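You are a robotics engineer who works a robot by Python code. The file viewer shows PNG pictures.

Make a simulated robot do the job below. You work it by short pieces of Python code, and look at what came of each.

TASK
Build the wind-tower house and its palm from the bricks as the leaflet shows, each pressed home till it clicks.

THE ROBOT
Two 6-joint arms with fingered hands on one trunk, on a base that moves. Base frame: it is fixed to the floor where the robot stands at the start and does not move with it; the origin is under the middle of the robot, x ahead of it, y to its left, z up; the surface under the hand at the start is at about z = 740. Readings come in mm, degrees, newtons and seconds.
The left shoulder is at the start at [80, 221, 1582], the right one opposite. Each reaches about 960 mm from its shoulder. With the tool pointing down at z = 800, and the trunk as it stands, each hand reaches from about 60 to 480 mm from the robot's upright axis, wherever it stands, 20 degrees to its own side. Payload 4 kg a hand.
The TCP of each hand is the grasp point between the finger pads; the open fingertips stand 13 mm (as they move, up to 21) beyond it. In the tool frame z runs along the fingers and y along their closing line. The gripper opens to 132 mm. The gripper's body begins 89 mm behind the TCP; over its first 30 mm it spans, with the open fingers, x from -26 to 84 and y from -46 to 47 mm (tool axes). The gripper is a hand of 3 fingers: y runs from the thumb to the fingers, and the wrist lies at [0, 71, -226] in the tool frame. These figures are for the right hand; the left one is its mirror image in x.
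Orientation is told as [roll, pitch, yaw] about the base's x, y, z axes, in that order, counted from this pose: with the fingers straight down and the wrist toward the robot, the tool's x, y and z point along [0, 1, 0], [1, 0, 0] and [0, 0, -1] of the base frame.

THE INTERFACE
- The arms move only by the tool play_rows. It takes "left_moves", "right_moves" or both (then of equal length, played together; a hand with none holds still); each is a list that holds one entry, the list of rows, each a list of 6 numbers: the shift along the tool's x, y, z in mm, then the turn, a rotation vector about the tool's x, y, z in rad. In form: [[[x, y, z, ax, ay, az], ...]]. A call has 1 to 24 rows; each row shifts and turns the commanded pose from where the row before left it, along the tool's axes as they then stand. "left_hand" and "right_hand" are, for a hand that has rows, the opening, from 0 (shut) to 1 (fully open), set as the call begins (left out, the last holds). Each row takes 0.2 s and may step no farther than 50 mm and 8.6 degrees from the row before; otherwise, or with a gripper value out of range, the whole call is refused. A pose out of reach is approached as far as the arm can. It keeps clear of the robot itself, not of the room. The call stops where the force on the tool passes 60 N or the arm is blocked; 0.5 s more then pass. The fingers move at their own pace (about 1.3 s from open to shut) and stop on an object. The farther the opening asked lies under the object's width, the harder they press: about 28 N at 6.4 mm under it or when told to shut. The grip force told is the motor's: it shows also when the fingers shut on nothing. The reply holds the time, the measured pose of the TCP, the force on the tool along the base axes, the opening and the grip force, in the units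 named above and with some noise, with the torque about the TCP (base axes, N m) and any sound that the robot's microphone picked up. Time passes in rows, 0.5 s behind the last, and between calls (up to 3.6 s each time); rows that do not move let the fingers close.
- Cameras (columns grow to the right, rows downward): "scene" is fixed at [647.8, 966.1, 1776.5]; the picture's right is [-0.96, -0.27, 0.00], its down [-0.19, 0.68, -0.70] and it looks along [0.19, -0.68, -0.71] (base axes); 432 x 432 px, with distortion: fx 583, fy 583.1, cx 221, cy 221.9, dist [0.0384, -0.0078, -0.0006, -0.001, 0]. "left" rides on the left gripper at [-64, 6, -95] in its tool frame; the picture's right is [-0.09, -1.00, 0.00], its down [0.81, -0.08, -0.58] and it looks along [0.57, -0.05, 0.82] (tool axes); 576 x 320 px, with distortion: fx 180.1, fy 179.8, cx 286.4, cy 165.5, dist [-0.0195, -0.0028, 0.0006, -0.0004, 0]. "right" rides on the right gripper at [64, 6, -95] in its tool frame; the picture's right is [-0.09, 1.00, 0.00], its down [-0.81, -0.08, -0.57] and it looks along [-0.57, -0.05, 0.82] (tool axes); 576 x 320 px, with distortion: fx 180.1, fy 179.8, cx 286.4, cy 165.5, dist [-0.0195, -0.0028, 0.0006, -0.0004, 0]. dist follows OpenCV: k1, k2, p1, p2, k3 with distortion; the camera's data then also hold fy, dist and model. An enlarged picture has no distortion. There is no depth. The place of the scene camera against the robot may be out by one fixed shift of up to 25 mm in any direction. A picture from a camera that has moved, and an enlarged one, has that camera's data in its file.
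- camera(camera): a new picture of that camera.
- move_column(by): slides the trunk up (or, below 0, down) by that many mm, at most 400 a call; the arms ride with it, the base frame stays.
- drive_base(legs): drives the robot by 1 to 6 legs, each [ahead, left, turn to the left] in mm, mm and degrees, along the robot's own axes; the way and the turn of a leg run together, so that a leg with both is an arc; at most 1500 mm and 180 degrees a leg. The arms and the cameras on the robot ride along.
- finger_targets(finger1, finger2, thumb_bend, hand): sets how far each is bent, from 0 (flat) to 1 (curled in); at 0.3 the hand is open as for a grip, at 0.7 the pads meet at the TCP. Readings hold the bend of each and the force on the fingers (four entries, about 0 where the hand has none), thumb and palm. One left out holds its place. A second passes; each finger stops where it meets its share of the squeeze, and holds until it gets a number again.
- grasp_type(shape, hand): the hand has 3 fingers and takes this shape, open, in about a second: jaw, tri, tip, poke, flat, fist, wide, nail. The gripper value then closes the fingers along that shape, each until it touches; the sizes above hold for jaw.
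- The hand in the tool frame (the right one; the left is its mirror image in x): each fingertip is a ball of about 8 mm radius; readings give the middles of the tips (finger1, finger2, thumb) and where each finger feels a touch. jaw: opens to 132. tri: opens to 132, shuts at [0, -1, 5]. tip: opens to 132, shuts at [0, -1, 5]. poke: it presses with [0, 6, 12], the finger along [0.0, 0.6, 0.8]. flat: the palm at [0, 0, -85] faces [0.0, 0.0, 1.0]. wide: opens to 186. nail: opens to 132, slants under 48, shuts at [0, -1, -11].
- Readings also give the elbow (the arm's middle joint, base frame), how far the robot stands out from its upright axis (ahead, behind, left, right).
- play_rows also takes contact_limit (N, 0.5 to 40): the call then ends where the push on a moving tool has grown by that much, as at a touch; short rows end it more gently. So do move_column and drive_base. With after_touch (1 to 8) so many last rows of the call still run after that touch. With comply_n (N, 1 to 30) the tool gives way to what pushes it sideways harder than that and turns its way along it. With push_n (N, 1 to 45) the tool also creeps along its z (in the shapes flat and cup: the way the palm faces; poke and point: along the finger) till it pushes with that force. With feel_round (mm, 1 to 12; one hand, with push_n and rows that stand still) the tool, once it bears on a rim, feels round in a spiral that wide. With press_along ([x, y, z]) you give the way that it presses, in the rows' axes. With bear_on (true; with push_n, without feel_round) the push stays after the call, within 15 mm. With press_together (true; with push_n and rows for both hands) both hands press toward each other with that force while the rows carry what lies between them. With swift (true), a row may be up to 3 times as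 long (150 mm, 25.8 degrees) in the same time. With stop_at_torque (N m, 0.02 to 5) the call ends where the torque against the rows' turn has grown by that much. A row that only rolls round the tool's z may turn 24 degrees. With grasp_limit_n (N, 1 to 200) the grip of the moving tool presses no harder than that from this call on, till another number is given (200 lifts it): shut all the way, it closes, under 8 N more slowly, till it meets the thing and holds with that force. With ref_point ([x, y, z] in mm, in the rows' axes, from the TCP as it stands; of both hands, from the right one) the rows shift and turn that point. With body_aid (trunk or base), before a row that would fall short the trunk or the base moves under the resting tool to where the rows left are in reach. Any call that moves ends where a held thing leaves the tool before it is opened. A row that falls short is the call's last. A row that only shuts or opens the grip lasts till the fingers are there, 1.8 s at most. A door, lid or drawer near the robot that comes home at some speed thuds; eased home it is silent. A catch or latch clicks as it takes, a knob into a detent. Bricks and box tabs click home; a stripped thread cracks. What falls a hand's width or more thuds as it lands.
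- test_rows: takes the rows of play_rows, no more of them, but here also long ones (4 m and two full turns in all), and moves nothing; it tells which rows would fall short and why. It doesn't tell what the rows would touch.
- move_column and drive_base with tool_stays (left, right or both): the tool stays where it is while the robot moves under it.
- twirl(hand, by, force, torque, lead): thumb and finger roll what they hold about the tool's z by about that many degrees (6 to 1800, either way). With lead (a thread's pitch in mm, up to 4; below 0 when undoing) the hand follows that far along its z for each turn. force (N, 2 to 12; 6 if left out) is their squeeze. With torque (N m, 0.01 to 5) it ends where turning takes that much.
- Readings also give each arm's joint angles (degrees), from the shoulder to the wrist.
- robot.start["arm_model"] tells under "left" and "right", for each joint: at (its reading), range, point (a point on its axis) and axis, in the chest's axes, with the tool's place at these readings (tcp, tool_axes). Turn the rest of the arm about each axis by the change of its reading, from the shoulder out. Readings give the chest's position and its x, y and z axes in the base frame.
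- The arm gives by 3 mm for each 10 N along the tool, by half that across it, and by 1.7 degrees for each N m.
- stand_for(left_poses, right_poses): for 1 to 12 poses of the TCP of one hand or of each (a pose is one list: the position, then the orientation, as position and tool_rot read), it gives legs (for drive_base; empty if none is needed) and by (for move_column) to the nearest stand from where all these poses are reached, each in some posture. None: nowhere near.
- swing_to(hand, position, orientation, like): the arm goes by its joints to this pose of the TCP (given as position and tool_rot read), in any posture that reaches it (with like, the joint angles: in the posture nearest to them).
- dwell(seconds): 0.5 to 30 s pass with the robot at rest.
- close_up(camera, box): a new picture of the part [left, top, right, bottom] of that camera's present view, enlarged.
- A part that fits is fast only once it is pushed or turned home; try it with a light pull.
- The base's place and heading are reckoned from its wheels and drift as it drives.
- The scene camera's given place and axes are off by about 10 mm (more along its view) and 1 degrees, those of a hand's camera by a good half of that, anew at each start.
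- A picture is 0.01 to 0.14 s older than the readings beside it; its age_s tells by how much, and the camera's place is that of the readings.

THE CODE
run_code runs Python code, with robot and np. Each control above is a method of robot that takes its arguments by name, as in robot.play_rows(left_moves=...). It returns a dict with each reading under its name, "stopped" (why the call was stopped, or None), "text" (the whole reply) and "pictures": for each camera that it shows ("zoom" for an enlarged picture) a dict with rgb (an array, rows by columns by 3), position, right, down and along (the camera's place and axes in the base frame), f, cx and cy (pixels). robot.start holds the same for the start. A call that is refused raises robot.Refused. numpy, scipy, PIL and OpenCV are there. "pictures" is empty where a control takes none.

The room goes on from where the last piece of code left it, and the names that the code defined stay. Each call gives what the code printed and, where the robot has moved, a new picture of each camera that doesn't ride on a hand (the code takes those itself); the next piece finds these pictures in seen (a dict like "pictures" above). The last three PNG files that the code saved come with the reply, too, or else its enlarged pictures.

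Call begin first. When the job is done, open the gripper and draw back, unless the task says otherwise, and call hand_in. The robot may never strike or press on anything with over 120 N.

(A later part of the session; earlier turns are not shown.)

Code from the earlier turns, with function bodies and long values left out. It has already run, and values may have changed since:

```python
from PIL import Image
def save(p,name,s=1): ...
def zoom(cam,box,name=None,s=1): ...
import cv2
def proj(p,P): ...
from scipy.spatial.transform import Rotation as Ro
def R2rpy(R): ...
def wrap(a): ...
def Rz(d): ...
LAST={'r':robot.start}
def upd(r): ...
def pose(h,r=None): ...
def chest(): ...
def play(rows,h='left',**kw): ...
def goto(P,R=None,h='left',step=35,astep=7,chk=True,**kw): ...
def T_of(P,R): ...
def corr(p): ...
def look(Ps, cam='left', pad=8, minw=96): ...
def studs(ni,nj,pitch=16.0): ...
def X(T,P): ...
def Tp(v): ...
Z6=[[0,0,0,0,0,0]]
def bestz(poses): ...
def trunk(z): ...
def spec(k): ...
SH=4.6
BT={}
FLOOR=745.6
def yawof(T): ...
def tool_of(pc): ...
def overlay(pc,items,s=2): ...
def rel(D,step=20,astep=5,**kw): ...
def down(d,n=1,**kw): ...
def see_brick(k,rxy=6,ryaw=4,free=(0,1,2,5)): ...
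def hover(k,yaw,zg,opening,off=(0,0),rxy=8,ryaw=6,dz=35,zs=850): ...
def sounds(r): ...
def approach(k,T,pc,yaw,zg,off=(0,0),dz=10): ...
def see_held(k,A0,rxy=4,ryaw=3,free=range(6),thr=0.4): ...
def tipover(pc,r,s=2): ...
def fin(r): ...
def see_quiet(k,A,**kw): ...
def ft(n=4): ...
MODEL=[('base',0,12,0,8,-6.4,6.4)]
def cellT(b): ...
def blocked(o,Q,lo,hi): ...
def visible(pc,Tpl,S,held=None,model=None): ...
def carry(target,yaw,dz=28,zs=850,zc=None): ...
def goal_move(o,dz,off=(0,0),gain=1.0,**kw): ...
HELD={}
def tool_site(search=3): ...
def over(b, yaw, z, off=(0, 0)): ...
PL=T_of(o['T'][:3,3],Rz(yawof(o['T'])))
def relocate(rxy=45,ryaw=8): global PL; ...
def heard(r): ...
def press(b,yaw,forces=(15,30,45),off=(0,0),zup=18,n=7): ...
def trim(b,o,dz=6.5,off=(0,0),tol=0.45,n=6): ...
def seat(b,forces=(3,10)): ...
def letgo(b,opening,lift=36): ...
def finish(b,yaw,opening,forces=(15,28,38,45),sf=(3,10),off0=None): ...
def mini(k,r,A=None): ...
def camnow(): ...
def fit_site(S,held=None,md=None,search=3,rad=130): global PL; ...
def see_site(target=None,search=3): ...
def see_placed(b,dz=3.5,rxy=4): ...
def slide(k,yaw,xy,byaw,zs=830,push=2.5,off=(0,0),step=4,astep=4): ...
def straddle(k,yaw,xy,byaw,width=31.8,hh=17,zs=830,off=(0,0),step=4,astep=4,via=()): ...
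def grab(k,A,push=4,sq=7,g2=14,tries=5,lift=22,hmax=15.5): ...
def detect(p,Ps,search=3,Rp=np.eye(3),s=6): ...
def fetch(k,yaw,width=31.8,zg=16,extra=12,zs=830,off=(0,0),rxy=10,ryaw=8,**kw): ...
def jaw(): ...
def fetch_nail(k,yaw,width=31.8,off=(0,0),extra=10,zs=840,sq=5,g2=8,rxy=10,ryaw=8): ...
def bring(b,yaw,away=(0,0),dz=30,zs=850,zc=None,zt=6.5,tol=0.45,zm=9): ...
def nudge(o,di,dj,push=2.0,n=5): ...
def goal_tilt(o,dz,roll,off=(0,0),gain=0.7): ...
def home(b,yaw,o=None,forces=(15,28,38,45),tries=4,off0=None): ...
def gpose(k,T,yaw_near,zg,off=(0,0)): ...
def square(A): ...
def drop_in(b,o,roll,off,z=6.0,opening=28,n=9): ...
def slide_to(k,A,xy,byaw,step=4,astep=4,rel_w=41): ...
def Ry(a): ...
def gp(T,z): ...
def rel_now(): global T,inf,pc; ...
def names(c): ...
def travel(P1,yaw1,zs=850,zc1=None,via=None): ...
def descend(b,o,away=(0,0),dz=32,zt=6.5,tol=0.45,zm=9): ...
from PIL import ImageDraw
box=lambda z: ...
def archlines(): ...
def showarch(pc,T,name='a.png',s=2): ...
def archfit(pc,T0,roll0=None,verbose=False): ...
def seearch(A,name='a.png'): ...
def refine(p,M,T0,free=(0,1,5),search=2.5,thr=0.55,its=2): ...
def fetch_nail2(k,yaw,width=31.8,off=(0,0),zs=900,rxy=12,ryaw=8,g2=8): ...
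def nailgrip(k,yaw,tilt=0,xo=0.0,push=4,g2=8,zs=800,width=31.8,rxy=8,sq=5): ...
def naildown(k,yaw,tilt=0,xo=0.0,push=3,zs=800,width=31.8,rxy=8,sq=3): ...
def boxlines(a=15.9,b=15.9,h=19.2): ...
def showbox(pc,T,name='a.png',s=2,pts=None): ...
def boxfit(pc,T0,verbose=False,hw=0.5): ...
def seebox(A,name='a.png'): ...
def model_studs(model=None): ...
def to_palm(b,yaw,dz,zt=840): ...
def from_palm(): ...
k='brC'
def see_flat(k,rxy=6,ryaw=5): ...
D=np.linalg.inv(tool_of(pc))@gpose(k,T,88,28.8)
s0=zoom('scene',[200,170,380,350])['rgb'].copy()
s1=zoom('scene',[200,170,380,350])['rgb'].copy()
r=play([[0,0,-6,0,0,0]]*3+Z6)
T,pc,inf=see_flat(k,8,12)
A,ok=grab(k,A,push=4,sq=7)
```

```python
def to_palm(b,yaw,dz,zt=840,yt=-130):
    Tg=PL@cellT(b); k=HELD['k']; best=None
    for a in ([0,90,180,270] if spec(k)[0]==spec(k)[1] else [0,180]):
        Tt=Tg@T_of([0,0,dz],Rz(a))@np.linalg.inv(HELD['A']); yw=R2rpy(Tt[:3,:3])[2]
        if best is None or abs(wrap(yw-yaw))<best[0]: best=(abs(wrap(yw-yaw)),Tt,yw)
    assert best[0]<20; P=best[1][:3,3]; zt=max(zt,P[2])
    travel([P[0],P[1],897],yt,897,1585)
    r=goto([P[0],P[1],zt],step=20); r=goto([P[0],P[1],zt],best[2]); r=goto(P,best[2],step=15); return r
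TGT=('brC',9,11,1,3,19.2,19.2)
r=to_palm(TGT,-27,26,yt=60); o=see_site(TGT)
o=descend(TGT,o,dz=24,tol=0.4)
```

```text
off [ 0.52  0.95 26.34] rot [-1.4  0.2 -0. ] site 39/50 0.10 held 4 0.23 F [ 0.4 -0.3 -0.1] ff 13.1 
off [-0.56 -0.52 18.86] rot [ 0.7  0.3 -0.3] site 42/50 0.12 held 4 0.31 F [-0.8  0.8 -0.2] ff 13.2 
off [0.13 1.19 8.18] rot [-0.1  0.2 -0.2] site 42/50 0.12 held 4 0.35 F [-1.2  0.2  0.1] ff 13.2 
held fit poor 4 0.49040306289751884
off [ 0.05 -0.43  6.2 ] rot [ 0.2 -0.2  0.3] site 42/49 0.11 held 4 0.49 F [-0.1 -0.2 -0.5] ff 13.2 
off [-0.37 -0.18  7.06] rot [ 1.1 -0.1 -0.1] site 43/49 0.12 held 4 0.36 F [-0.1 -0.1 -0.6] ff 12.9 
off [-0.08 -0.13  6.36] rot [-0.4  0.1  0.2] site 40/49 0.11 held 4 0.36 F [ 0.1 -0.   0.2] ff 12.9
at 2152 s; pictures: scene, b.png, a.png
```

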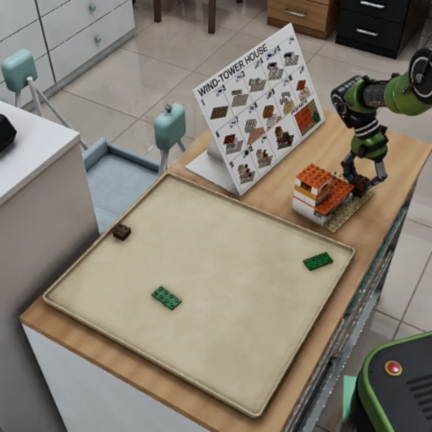

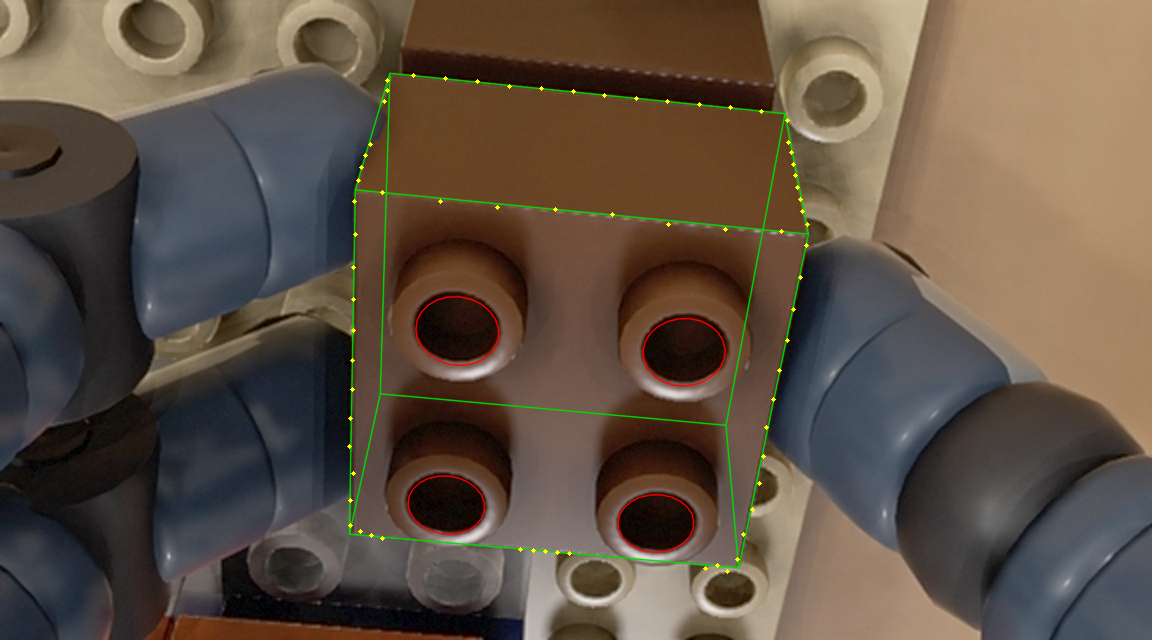

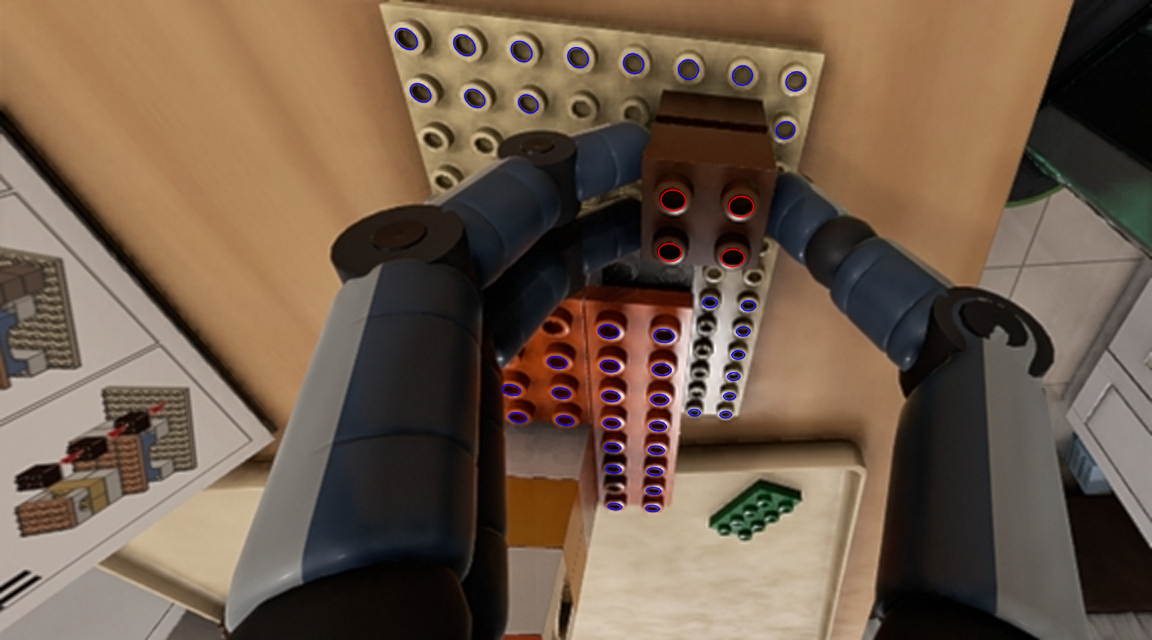

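```python
def push_in(b,forces=(3,8,13,18)):
    for f in forces:
        r=play(Z6*6,push_n=f); snd=heard(r); o=see_site(b)
        tp=np.array(r['left_fingertips']); hb=X(np.linalg.inv(HELD['A']),tp)[:,2]+spec(b[0])[2]+SH; print('   push',f,'h',hb.round(1),snd)
        if any('click' in s for s in snd): return o,True
        if o['e'][2]>4.1 or np.abs(o['ro'][:2]).max()>3 or hb.min()<5.5: break
    return o,False
o,ok=push_in(TGT); print(ok)
```

```text
off [-0.9  -0.08  2.5 ] rot [-0.4  0.4  0. ] site 43/50 0.12 held 4 0.29 F [0.1 0.2 0.4] ff 13.3 
   push 3 h [ 9.9  9.8 10.2] []
off [-0.65 -0.14  2.27] rot [-0.2  0.7 -0.1] site 39/49 0.11 held 4 0.34 F [-0.   1.5  6.4] ff 15.4 
   push 8 h [9.1 9.3 9.5] []
off [-0.56 -0.12 -0.45] rot [-0.1  0.6 -0.2] site 41/48 0.12 held 4 0.38 F [-0.   2.5  9.6] ff 16.0 
   push 13 h [8.7 8.9 9.2] []
off [-0.83 -0.35 -0.68] rot [ 0.4  0.2 -0.2] site 41/48 0.12 held 4 0.31 F [-0.2  3.3 15.7] ff 16.8 ['heard: click']
   push 18 h [7.5 7.9 8.8] ['heard: click']
True
at 2158 s; pictures: scene, b.png, a.png
```

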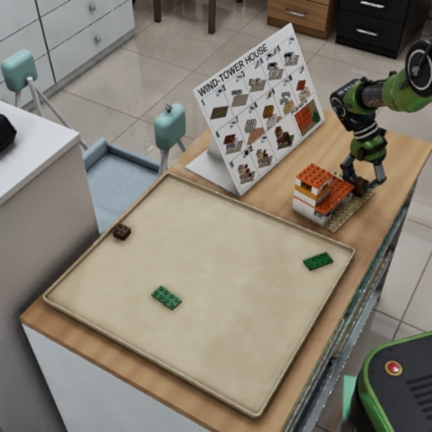

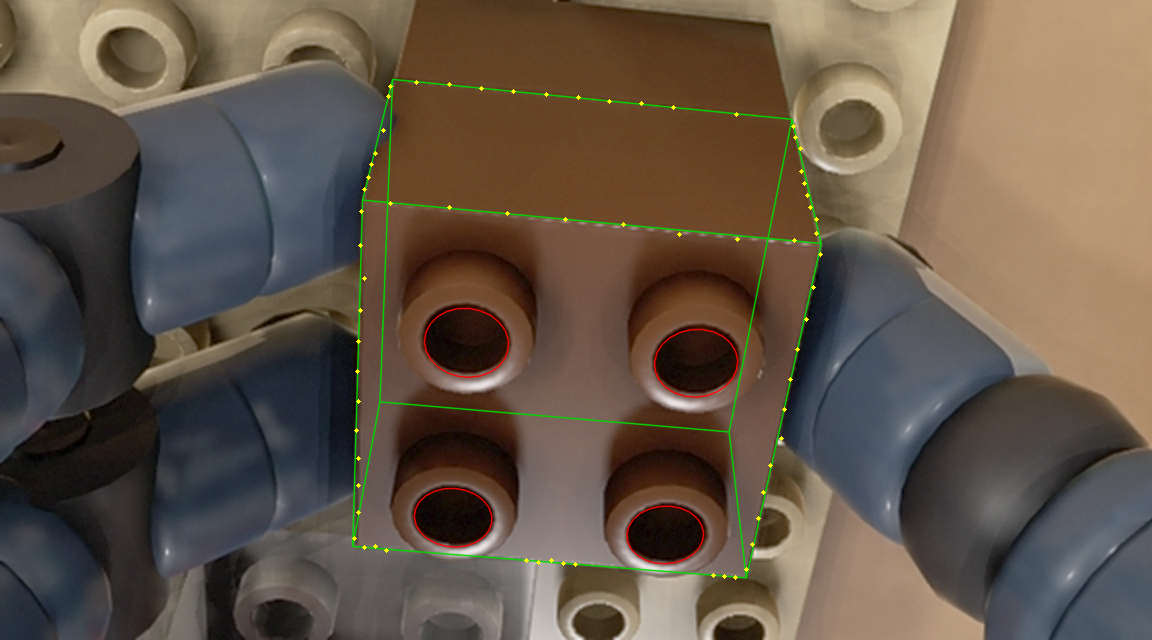

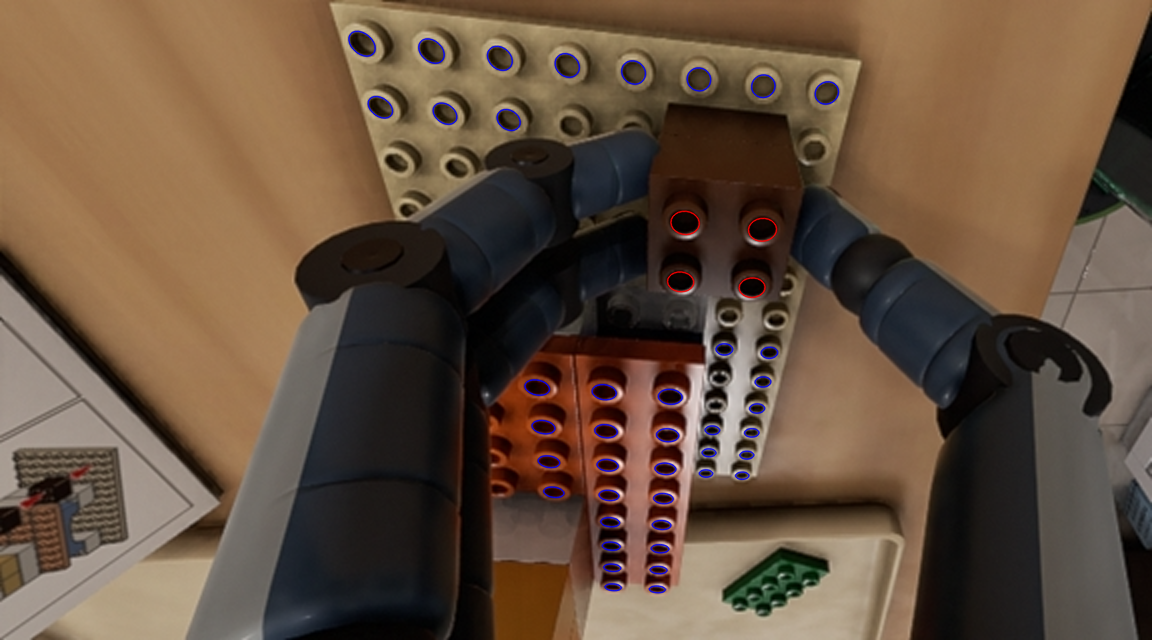

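```python
o=letgo(TGT,44); MODEL.append(TGT)
from_palm()
k='brA'; BT[k]=Tp([1141,78,769.4,-15])
T,pc,inf=hover(k,-105,16,44/132,zs=897,dz=42,rxy=14,ryaw=10)
save(robot.camera(camera='left')['pictures']['left'],'b.png',2); print(LAST['r']['left_elbow'],chest()[0])
```

```text
open F [0.2, -0.1, -0.5] 
brC lies off [-1.09 -0.52 -1.28] rot [ 0.66 -0.15  0.05] site 46/66 0.10 brick 4 0.53
trunk 1135.0 margin 18
brick [4.1 4.4 0.3] -14.2 n 4 rms 0.06 sc 0.63
[782.2, 45.5, 979.1] [ 212.7   32.4 1133.8]
at 2187 s; pictures: scene, a.png, b.png
```

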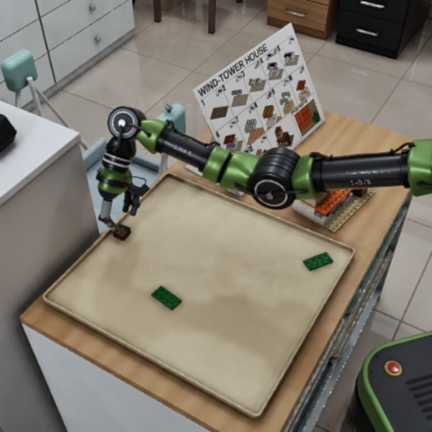

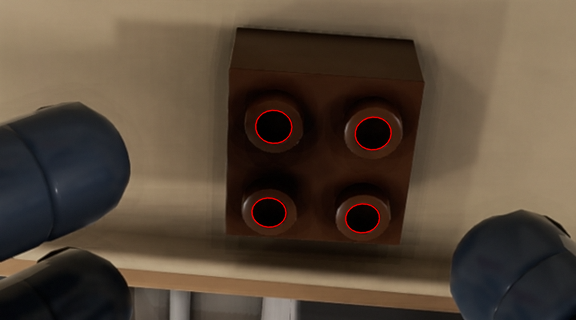

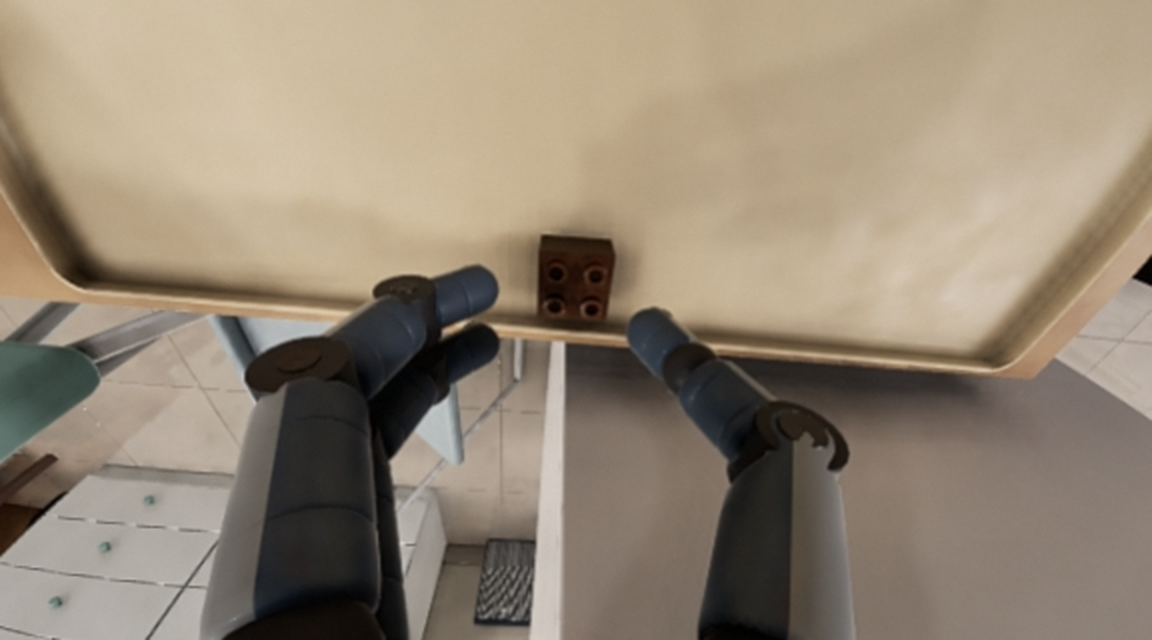

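```python
BT[k]=T; pcw=corr(look(X(T,[[-20,-45,0],[-20,45,0],[50,45,-10],[50,-45,-10]]),pad=6))
im=Image.fromarray(pcw['rgb']).resize((1152,640),Image.BICUBIC); dr=ImageDraw.Draw(im)
for x_ in (20,25,30,35,40):
    uv=proj(pcw,X(T,[[x_,17,-23.8+13],[x_,30,-23.8+13]]))*2+0.5; dr.line([tuple(uv[0]),tuple(uv[1])],fill=(255,0,0)); dr.text(tuple(uv[1]),str(x_),fill=(0,0,255))
    uv=proj(pcw,X(T,[[x_,-17,-23.8+13],[x_,-30,-23.8+13]]))*2+0.5; dr.line([tuple(uv[0]),tuple(uv[1])],fill=(255,0,0)); dr.text(tuple(uv[1]),str(x_),fill=(0,0,255))
im.save('a.png')
```

```text
at 2187 s; pictures: a.png
```

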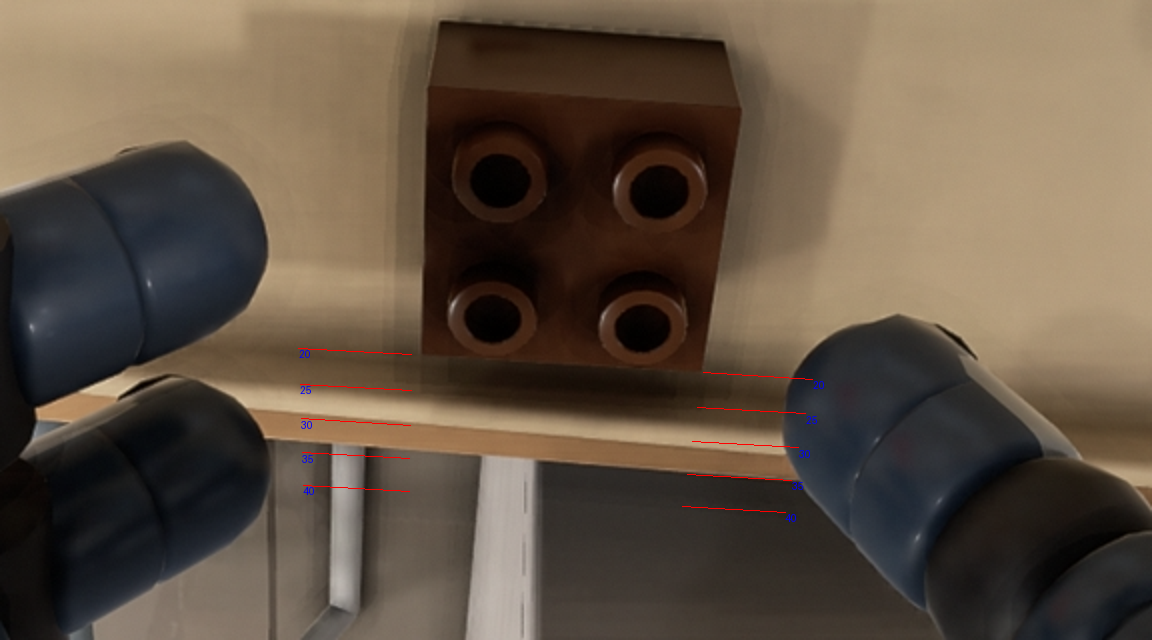

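```python
A=approach(k,T,pc,-105,16,off=(-1,0))
A,ok=grab(k,A,push=4,sq=7); print(ok,A[:3,3].round(1))
assert ok
A0=A.copy(); A0[:3,:3]=Ro.align_vectors([[0,0,-1]],[A0[:3,2]])[0].as_matrix()@A0[:3,:3]
A1=seebox(A0); HELD['A']=seebox(A1,'c.png')
TGT=('brA',9,11,1,3,38.4,19.2)
r=to_palm(TGT,-27,26); o=see_site(TGT)
r=goal_move(o,17,(-0.4,-0.1),step=6); o=see_site(TGT)
r=goal_move(o,9,(-0.4,-0.1),step=5,contact_limit=4); print(r['stopped']); o=see_site(TGT)
o=trim(TGT,o,dz=6.0,off=(-0.4,-0.1),tol=0.4,n=8)
```

```text
to go [-0.2 -1.4 10.8] [0.1 0.1 0.3] n 4 rms 0.11
brick in tool [ 0.5  0.  -9. ] F [0.7, 0.1, 0.7]
h [ 8.3  8.3 10.9] xy [0.9 0.5] tilt [-0.2 -0.2] up 0.8 n4/0.09 w 36.6 sp 50.0 gf 0.8 F [-0.2, -0.31, 2.69] ff [1.0, 0.9, 2.4]  
h [9.4 8.6 9.6] xy [0.9 0.4] tilt [-0.1  0.4] up 0.5 n4/0.11 w 32.3 sp 44.2 gf 7.5 F [-0.13, -1.04, 3.92] ff [4.1, 4.1, 5.3]  
h [9.7 8.9 9.8] xy [1.1 0.3] tilt [-0.1  0.5] up 19.6 n3/0.00 w 31.9 sp 44.2 gf 7.0 F [-0.48, 0.17, 0.96] ff [2.4, 2.6, 5.0]  
h [9.5 8.3 9.4] xy [0.9 0.2] tilt [-0.1  0.8] up 19.9 n3/0.00 w 31.2 sp 43.4 gf 13.7 F [0.31, -0.1, -0.06] ff [5.5, 5.5, 11.0]  
True [  0.9   0.2 -10.9]
edges [(10, 0.11), (7, -0.28), (12, 0.02), (12, 1.29), (12, -0.63), (5, -0.05), (3, -0.06), (3, 0.15), (8, 0.09)] holes [ 0.2  0.2  1.3  3.5 -0.1  1.1  1.4  1.1]
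xyz [ 1.92  0.06 -9.86] tilt [0.  1.1] yaw -1.0 54 0.29
edges [(10, -0.05), (6, -0.38), (12, 0.11), (12, 0.86), (12, -0.51), (5, -0.32), (3, -0.34), (3, 0.09), (7, 0.12)] holes [ 0.1  0.5  1.   3.9 -0.2  1.1  1.   1.2]
xyz [ 1.91  0.06 -9.91] tilt [-0.  1.] yaw -1.0 54 0.32
off [ 0.48  0.98 26.3 ] rot [-0.5 -0.3 -0.3] site 39/59 0.10 held 4 0.29 F [ 0.6 -0.5  0.5] ff 11.3 
off [-1.5   0.07 17.26] rot [-0.2  0.1  0.3] site 37/56 0.11 held 4 0.30 F [-0.2  0.9 -0.5] ff 11.2 
None
off [-0.36 -0.46  9.6 ] rot [-0.  -0.1 -0.2] site 39/51 0.11 held 4 0.33 F [-0.3  0.4  0.2] ff 11.2 
off [-0.03 -0.26  5.31] rot [0.3 0.2 0.1] site 38/51 0.10 held 4 0.31 F [ 0.4 -0.1  0.2] ff 11.3
at 2219 s; pictures: scene, c.png, b.png, a.png
```

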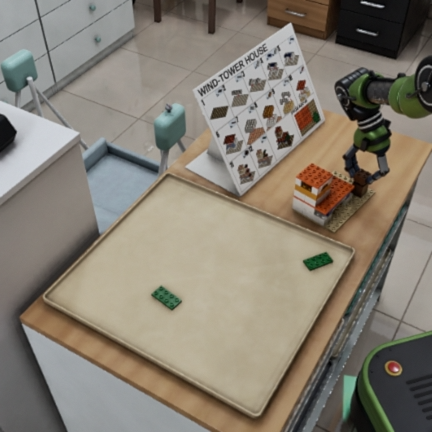

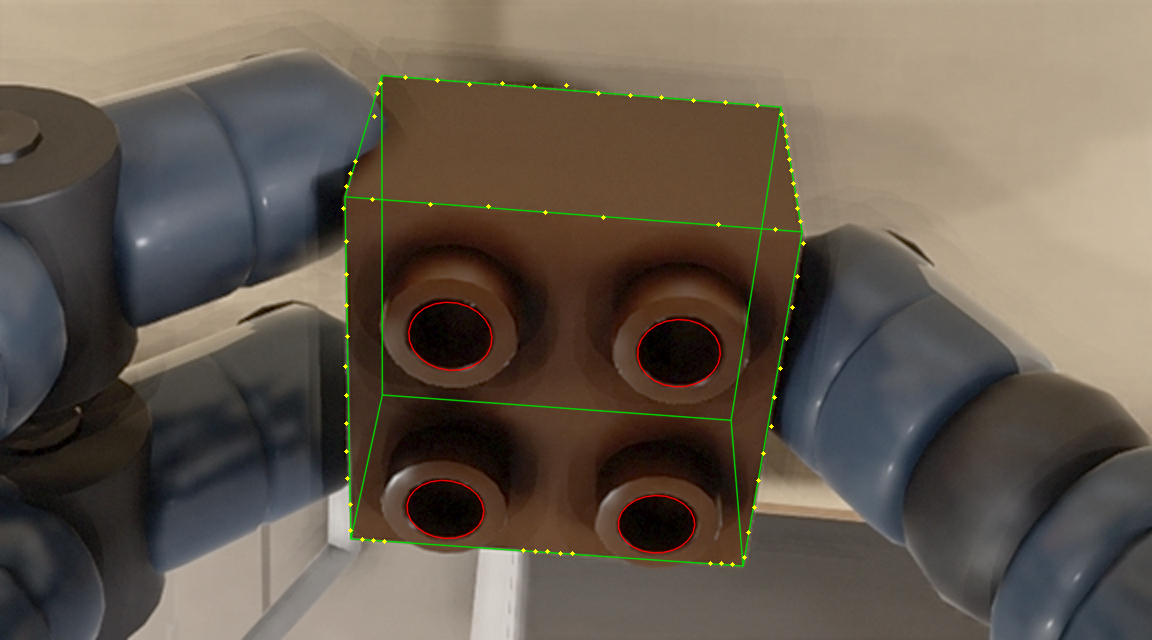

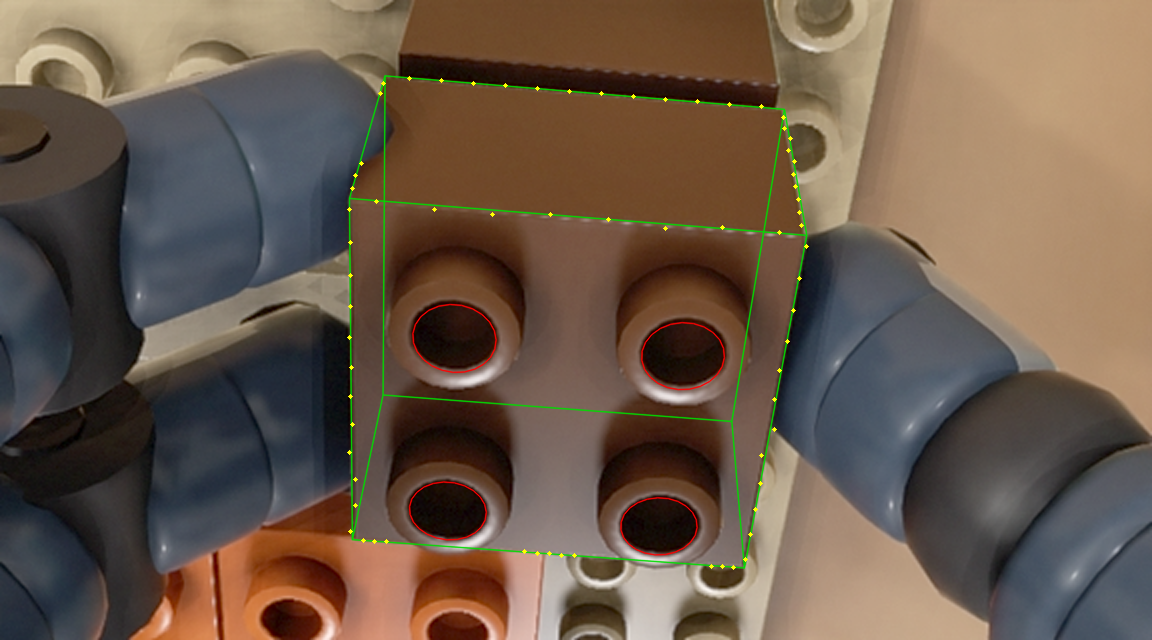

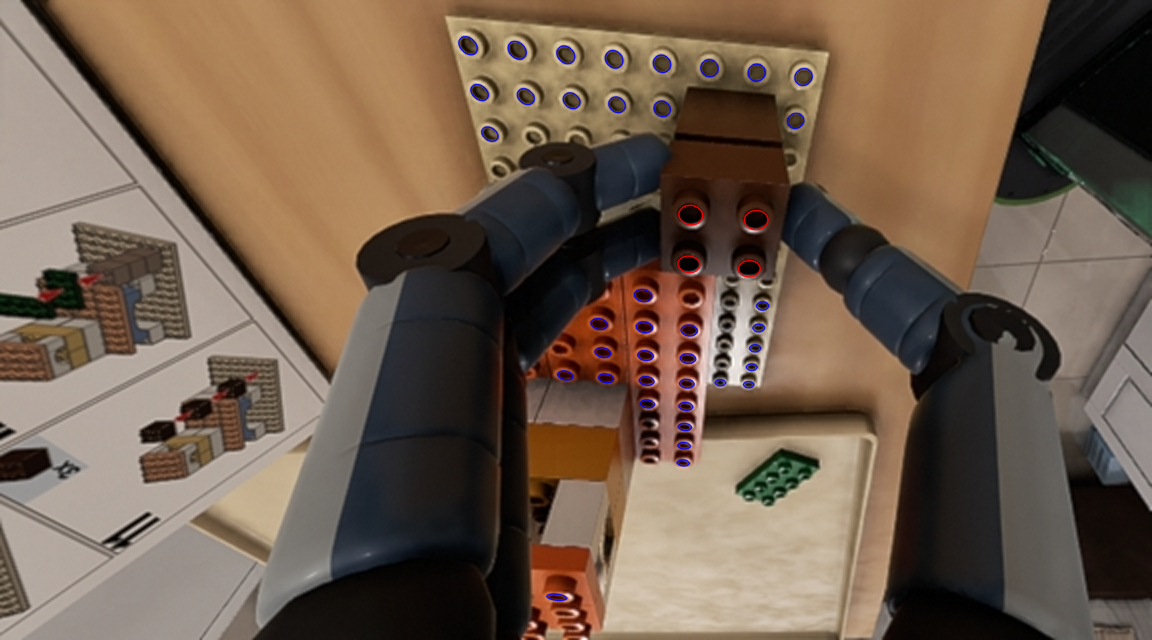

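```python
r=play(Z6*3,hand=0,grasp_limit_n=16)
o,ok=push_in(TGT,(3,8,13,17,20)); print(ok)
```

```text
off [-0.37  0.32  3.43] rot [ 0.4 -0.  -0.1] site 40/50 0.11 held 4 0.29 F [ 0.1 -0.   1.4] ff 14.3 
   push 3 h [ 9.4  9.  10.1] []
off [-0.35  0.29  3.46] rot [ 0.4 -0.1 -0.1] site 41/50 0.11 held 4 0.32 F [-0.4  1.2  6.4] ff 15.0 
   push 8 h [9.  8.7 9.8] []
off [-0.08 -0.25  0.98] rot [-0.1  1.7 -0. ] site 40/49 0.10 held 4 0.33 F [-0.3  1.9  9.5] ff 15.8 
   push 13 h [9.1 8.5 9.2] []
off [-0.72 -0.39 -0.52] rot [ 0.4  0.3 -0.2] site 40/49 0.12 held 4 0.41 F [ 0.3  2.6 13.8] ff 17.1 ['heard: click']
   push 17 h [7.9 7.8 8.6] ['heard: click']
True
at 2226 s; pictures: scene, b.png, a.png
```

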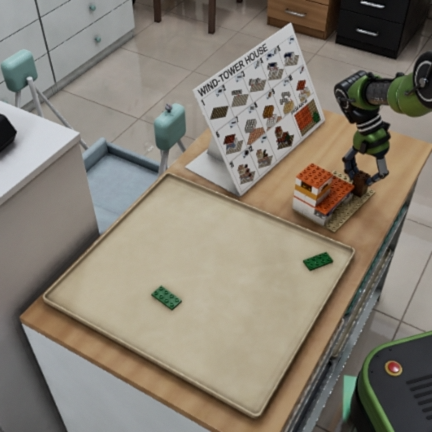

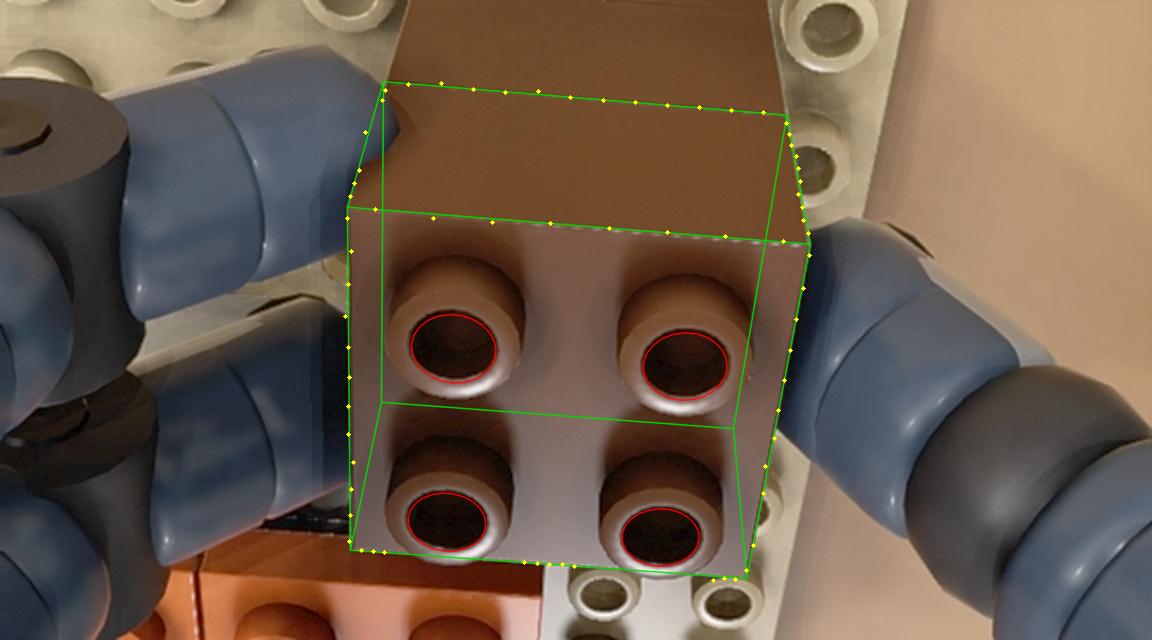

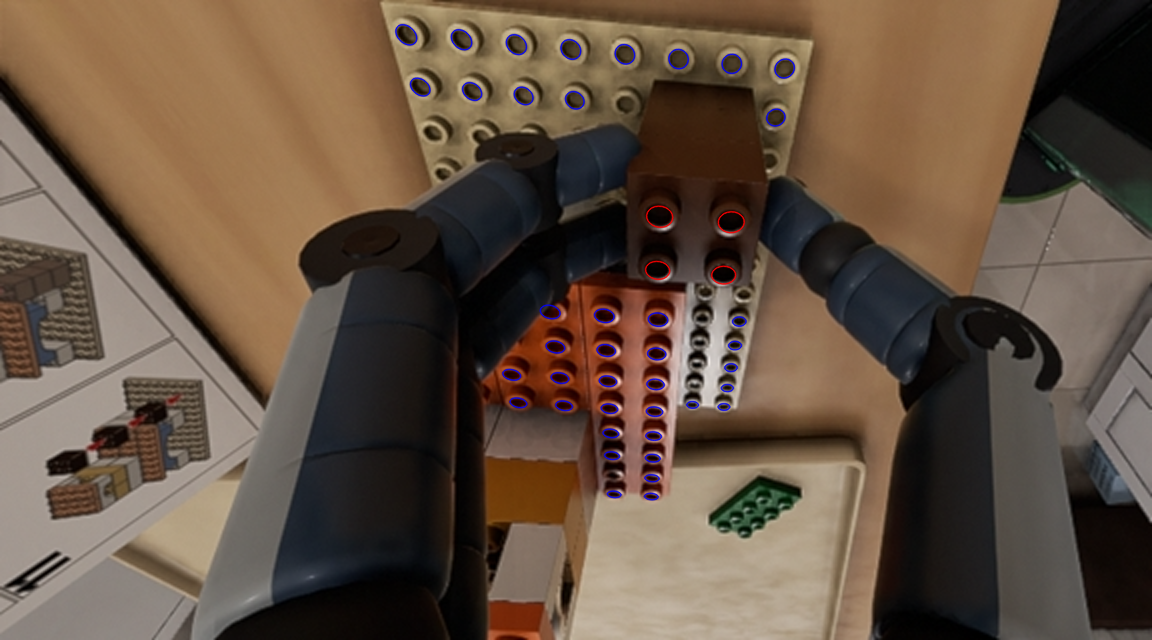

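```python
o=letgo(TGT,44); MODEL.append(TGT)
from_palm()
def slowlift(k,A):
    for i in range(6):
        r=play([[0,0,-0.4,0,0,0]]*3); A=mini(k,r,A)
        if r['stopped']: return A,False
    r=play([[0,0,-1,0,0,0]]*4+Z6); A=mini(k,r,A)
    up=(T_of(*pose('left'))@A)[2,3]-spec(k)[2]-SH-FLOOR
    if r['stopped'] or up<2: return A,False
    r=play(Z6*4,hand=0,grasp_limit_n=5); r=upd(robot.dwell(seconds=3)); A=mini(k,r,A)
    HELD.clear(); HELD.update(k=k,A=A); return A,True
k='gA'; BT[k]=Tp([981,238,756.6,-26])
A=naildown(k,-116,tilt=0.7,xo=0,sq=2.5,zs=897,rxy=12)
A,ok=slowlift(k,A); print(ok)
```

```text
open F [0.4, 0.0, 0.2] 
brA lies off [-1.24 -0.44 -1.61] rot [ 0.11  0.23 -0.  ] site 49/65 0.12 brick 4 0.35
trunk 1435.0 margin 24
brick [-0.4 -0.9  0. ] -25.7 n 8 rms 0.19 sc 0.59
to go [-0.9 -0.6 10.3] [ 0.4 -0.4  0.2] n 8 rms 0.35
brick in tool [ 0.4 -0.5 -7.5] F [-0.5, 0.0, 0.2]
h [7.4 8.4 9.9] xy [-0.8 -0.5] tilt [ 0.6 -1.4] up -0.2 n8/0.39 w 41.8 sp 59.7 gf 0.1 F [0.24, 0.2, 1.44] ff [0.1, 0.0, 3.5]  
h [ 8.  7. 11.] xy [-0.8 -0.5] tilt [ 0.7 -1.2] up 0.4 n8/0.48 w 28.6 sp 44.6 gf 0.4 F [-0.38, -0.68, 2.96] ff [0.8, 0.6, 1.0]  
h [ 7.2  6.2 10.4] xy [-0.6 -0.5] tilt [ 0.8 -1.4] up -0.2 n7/0.34 w 29.1 sp 44.5 gf 2.9 F [0.5, -0.28, 2.87] ff [1.0, 1.3, 2.5]  
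h [ 7.8  6.8 10.9] xy [-0.7 -0.8] tilt [ 0.7 -1.3] up -0.3 n7/0.33 w 29.0 sp 44.5 gf 2.9 F [-0.1, 1.2, 1.8] ff [0.8, 0.8, 2.2]  
h [ 8.7  7.7 11.8] xy [-0.7 -0.7] tilt [ 0.7 -1.4] up 0.5 n7/0.34 w 28.8 sp 44.5 gf 2.0 F [0.0, -0.2, -0.1] ff [0.5, 0.4, 0.8]  
h [ 8.3  7.6 13.4] xy [-0.4 -1.6] tilt [-0.4 -4.5] up 2.1 n6/0.18 w 27.0 sp 40.8 gf 2.3 F [0.3, -0.7, 1.7] ff [0.2, 0.3, 0.9]  
h [ 9.2  8.7 14.7] xy [-0.5 -2.4] tilt [-0.4 -5.6] up 1.5 n6/0.19 w 24.7 sp 40.5 gf 2.6 F [-0.2, -0.2, 1.4] ff [0.3, 0.7, 0.9]  
h [12.1 11.8 14.9] xy [-0.8 -2.4] tilt [ 0.3 -2.6] up -0.2 n6/0.25 w 22.4 sp 37.7 gf 3.1 F [-0.2, 0.5, -0.2] ff [0.5, 0.2, 0.8]  
h [12.5 12.2 15.2] xy [-0.7 -2.5] tilt [ 0.3 -2.7] up 1.4 n7/0.38 w 21.6 sp 37.5 gf 3.0 F [-0.9, -0.3, -0.2] ff [0.7, 0.6, 1.2]  
h [12.7 12.4 15.1] xy [-0.7 -2.3] tilt [ 0.2 -2.2] up 5.0 n7/0.41 w 21.8 sp 37.5 gf 2.5 F [0.0, 0.3, -0.5] ff [0.7, 1.2, 2.2]  
h [12.5 12.3 15.2] xy [-0.8 -2.5] tilt [ 0.4 -2.5] up 4.9 n7/0.40 w 21.2 sp 37.5 gf 5.5 F [-0.05, 0.06, -0.05] ff [2.1, 2.1, 4.4]  
True
at 2273 s; pictures: scene, b.png, a.png
```

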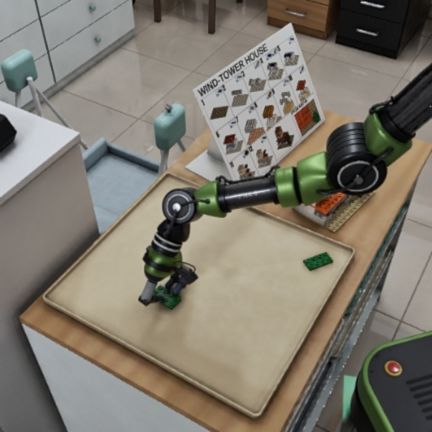

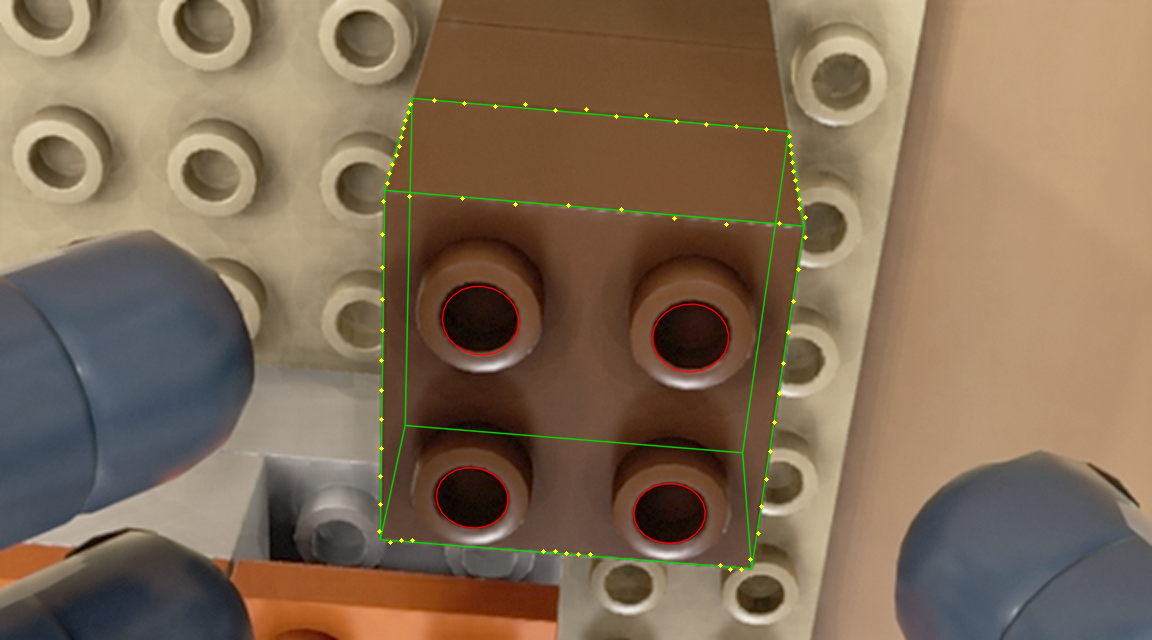

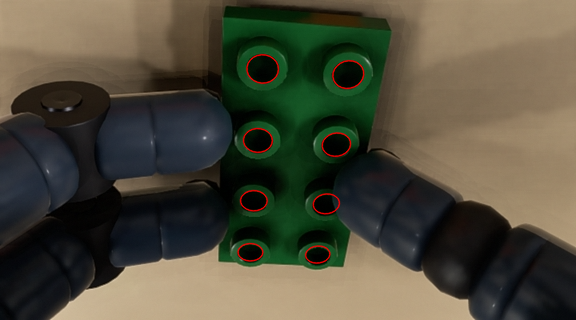

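```python
r=down(-24,4)
TGT=('gA',8,12,1,3,57.6,6.4)
r=to_palm(TGT,-27,24); o=see_site(TGT)
r=goal_move(o,15,(0,0),step=6); o=see_site(TGT)
r=goal_move(o,9,(0,0),step=5,contact_limit=4); print(r['stopped']); o=see_site(TGT)
o=trim(TGT,o,dz=6.2,off=(0,0),tol=0.45,n=6)
pc=corr(look(X(T_of(*pose('left'))@HELD['A'],boxlines(31.9,15.9,6.4).reshape(-1,3)),pad=8)); T=tool_of(pc)@HELD['A']
im=overlay(pc,[(T,studs(4,2),(255,0,0))],2)
for l in boxlines(31.9,15.9,6.4):
    uv=(proj(pc,X(T,l))+0.5)*2-0.5; cv2.polylines(im,[np.round(uv*16).astype(np.int32)],False,(255,255,0),1,cv2.LINE_AA,4)
Image.fromarray(im).save('b.png')
```

```text
off [-2.28 -0.91 22.71] rot [ 2.2  1.  -0.2] site 39/51 0.12 held 6 0.22 F [-0.5 -0.1 -0.7] ff 3.8 
off [ 1.26  0.25 14.67] rot [-0.3  0.5  0.1] site 32/51 0.10 held 8 0.38 F [ 0.2 -0.7 -0.1] ff 4.0 
None
off [-0.3   0.57  8.51] rot [-0.1  0.1  0.3] site 35/46 0.14 held 8 0.37 F [-0.4  0.2  0. ] ff 3.9 
off [ 0.06 -0.21  5.76] rot [ 0.9 -0.1 -0.2] site 31/40 0.12 held 8 0.36 F [ 0.2 -0.2 -0.3] ff 3.9 
off [-0.67 -1.04  6.9 ] rot [-0.1 -0.7 -0.2] site 30/40 0.10 held 8 0.39 F [-0.3 -0.1 -0.1] ff 4.2 
off [-0.61 -0.01  6.58] rot [-0.1 -0.6  0.3] site 30/40 0.10 held 8 0.38 F [-0.3  0.  -0.3] ff 4.2 
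off [-0.09  0.07  5.63] rot [-0.   0.2 -0.2] site 31/40 0.12 held 8 0.38 F [-0.4  0.3  0.1] ff 4.2
at 2297 s; pictures: scene, a.png, b.png
```

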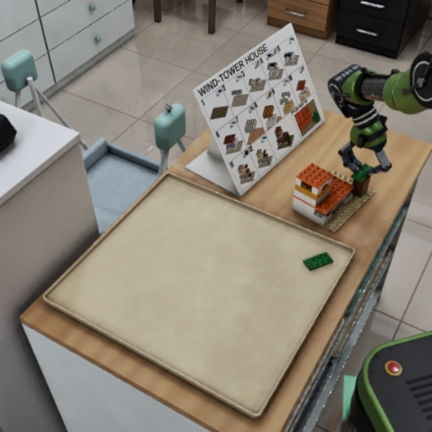

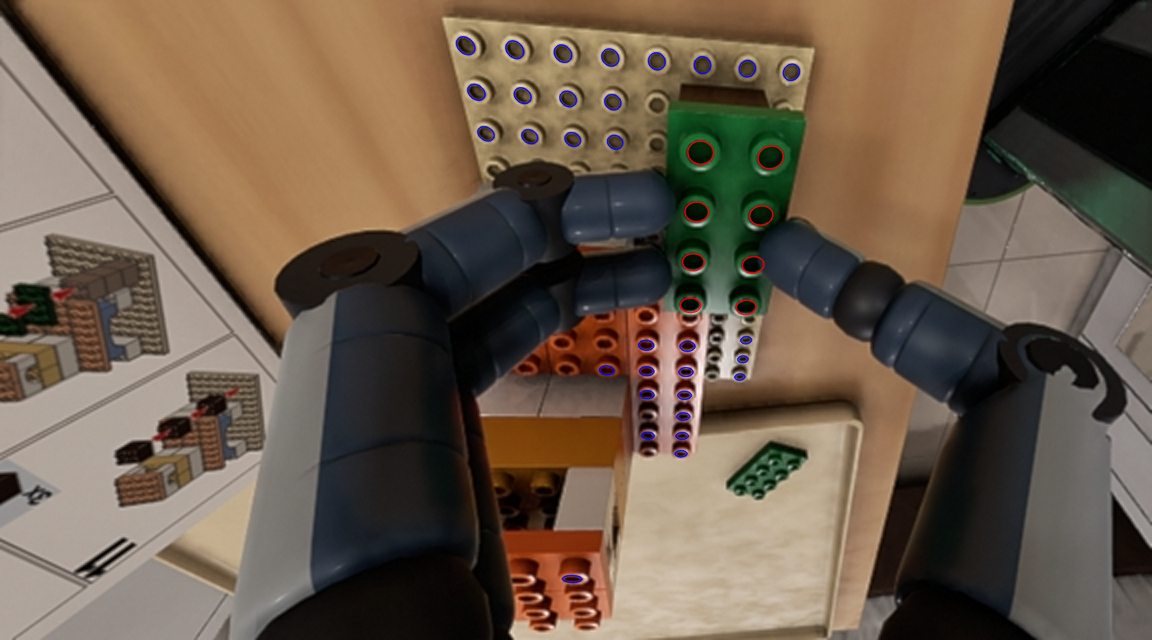

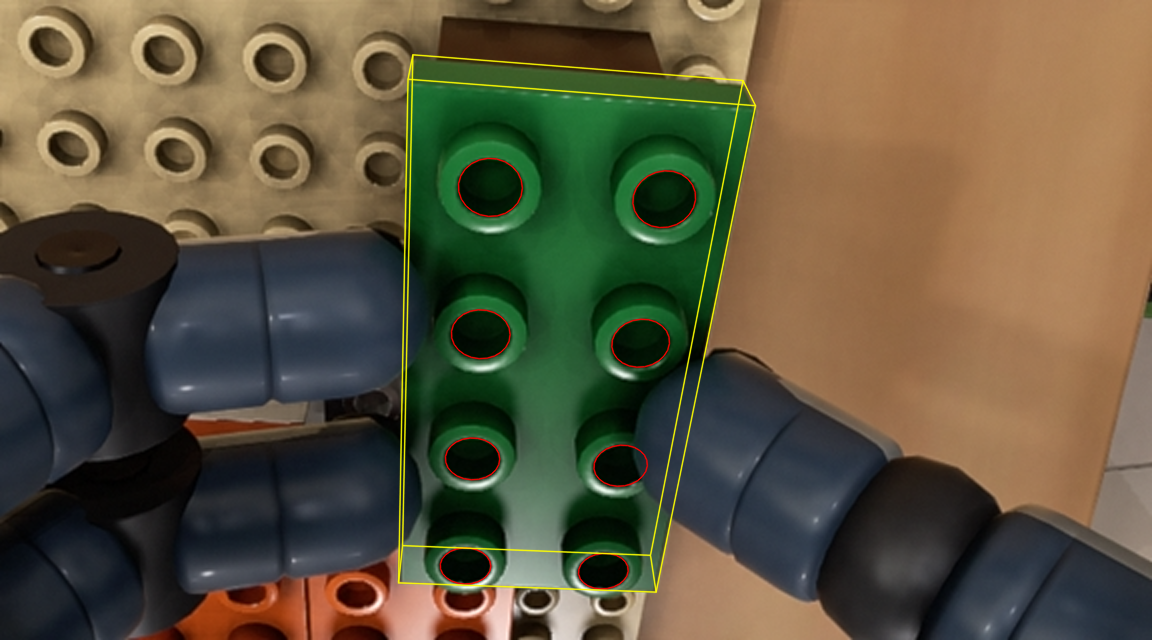

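```python
r=play(Z6*6,push_n=2); o=see_site(TGT)
if o['e'][2]<4.1:
    r=play(Z6*5,push_n=3); o=see_site(TGT)
```

```text
off [-0.01 -0.42  3.18] rot [ 0.2  0.9 -0.1] site 31/40 0.11 held 8 0.38 F [ 0.  -0.   0.3] ff 4.5 
off [-0.11 -0.45  2.84] rot [ 0.1  0.9 -0.1] site 31/41 0.10 held 8 0.40 F [0.5 0.5 2.5] ff 5.6
at 2300 s; pictures: scene, a.png
```

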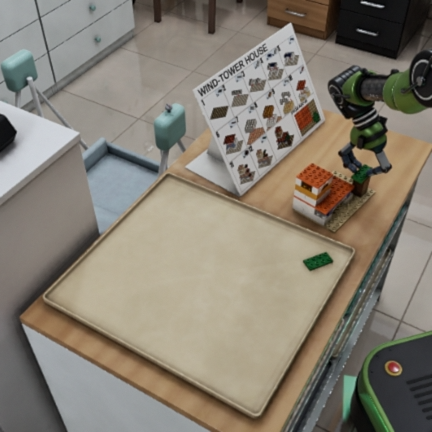

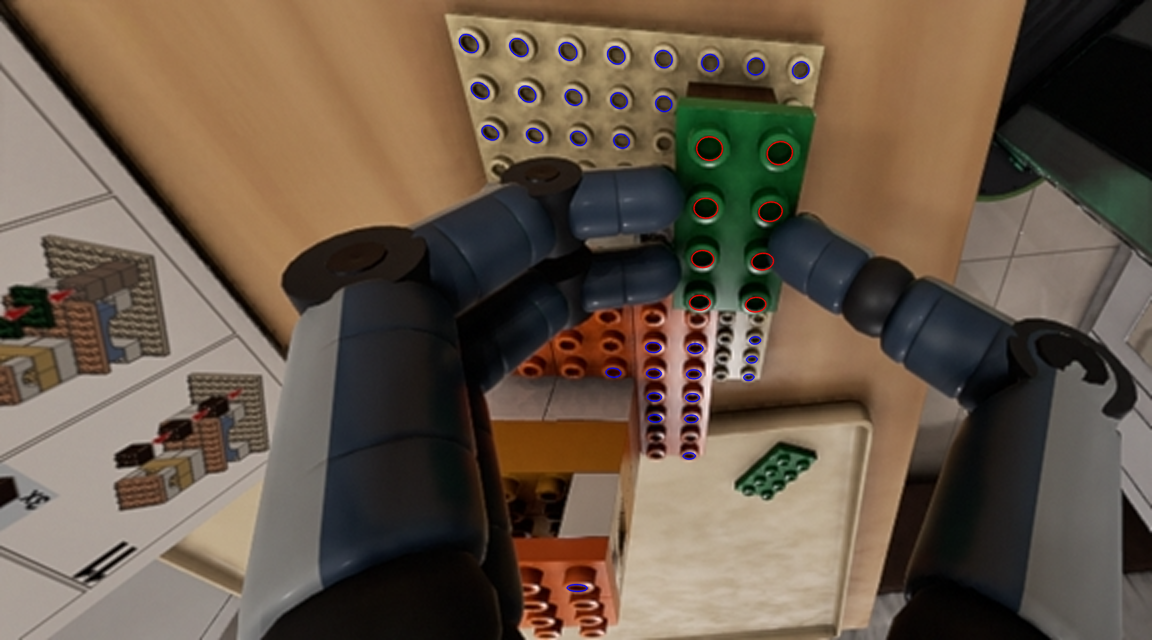

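```python
o=letgo(TGT,34,lift=30)
if np.abs(o['e'][:2]).max()<1.0 and o['e'][2]<4.3:
    MODEL.append(TGT); o,ok=home(TGT,-27,o,forces=(12,20,28),tries=1); print(ok)
```

```text
open F [-0.6, 0.1, 0.0] 
gA lies off [-0.06  0.1   3.62] rot [-2.1  -0.57 -0.05] site 48/57 0.12 brick 8 0.14
 press at [-0.  -1.5]
  push 12 z 11.2 F [0.8, 0.6, 11.7]  
  push 20 z 9.1 F [-1.2, 3.2, 19.4]  ['heard: click']
gA lies off [ 0.19 -0.2   0.19] rot [-0.19  0.05  0.07] site 69/74 0.10 brick 8 0.05
True
at 2323 s; pictures: scene, a.png
```

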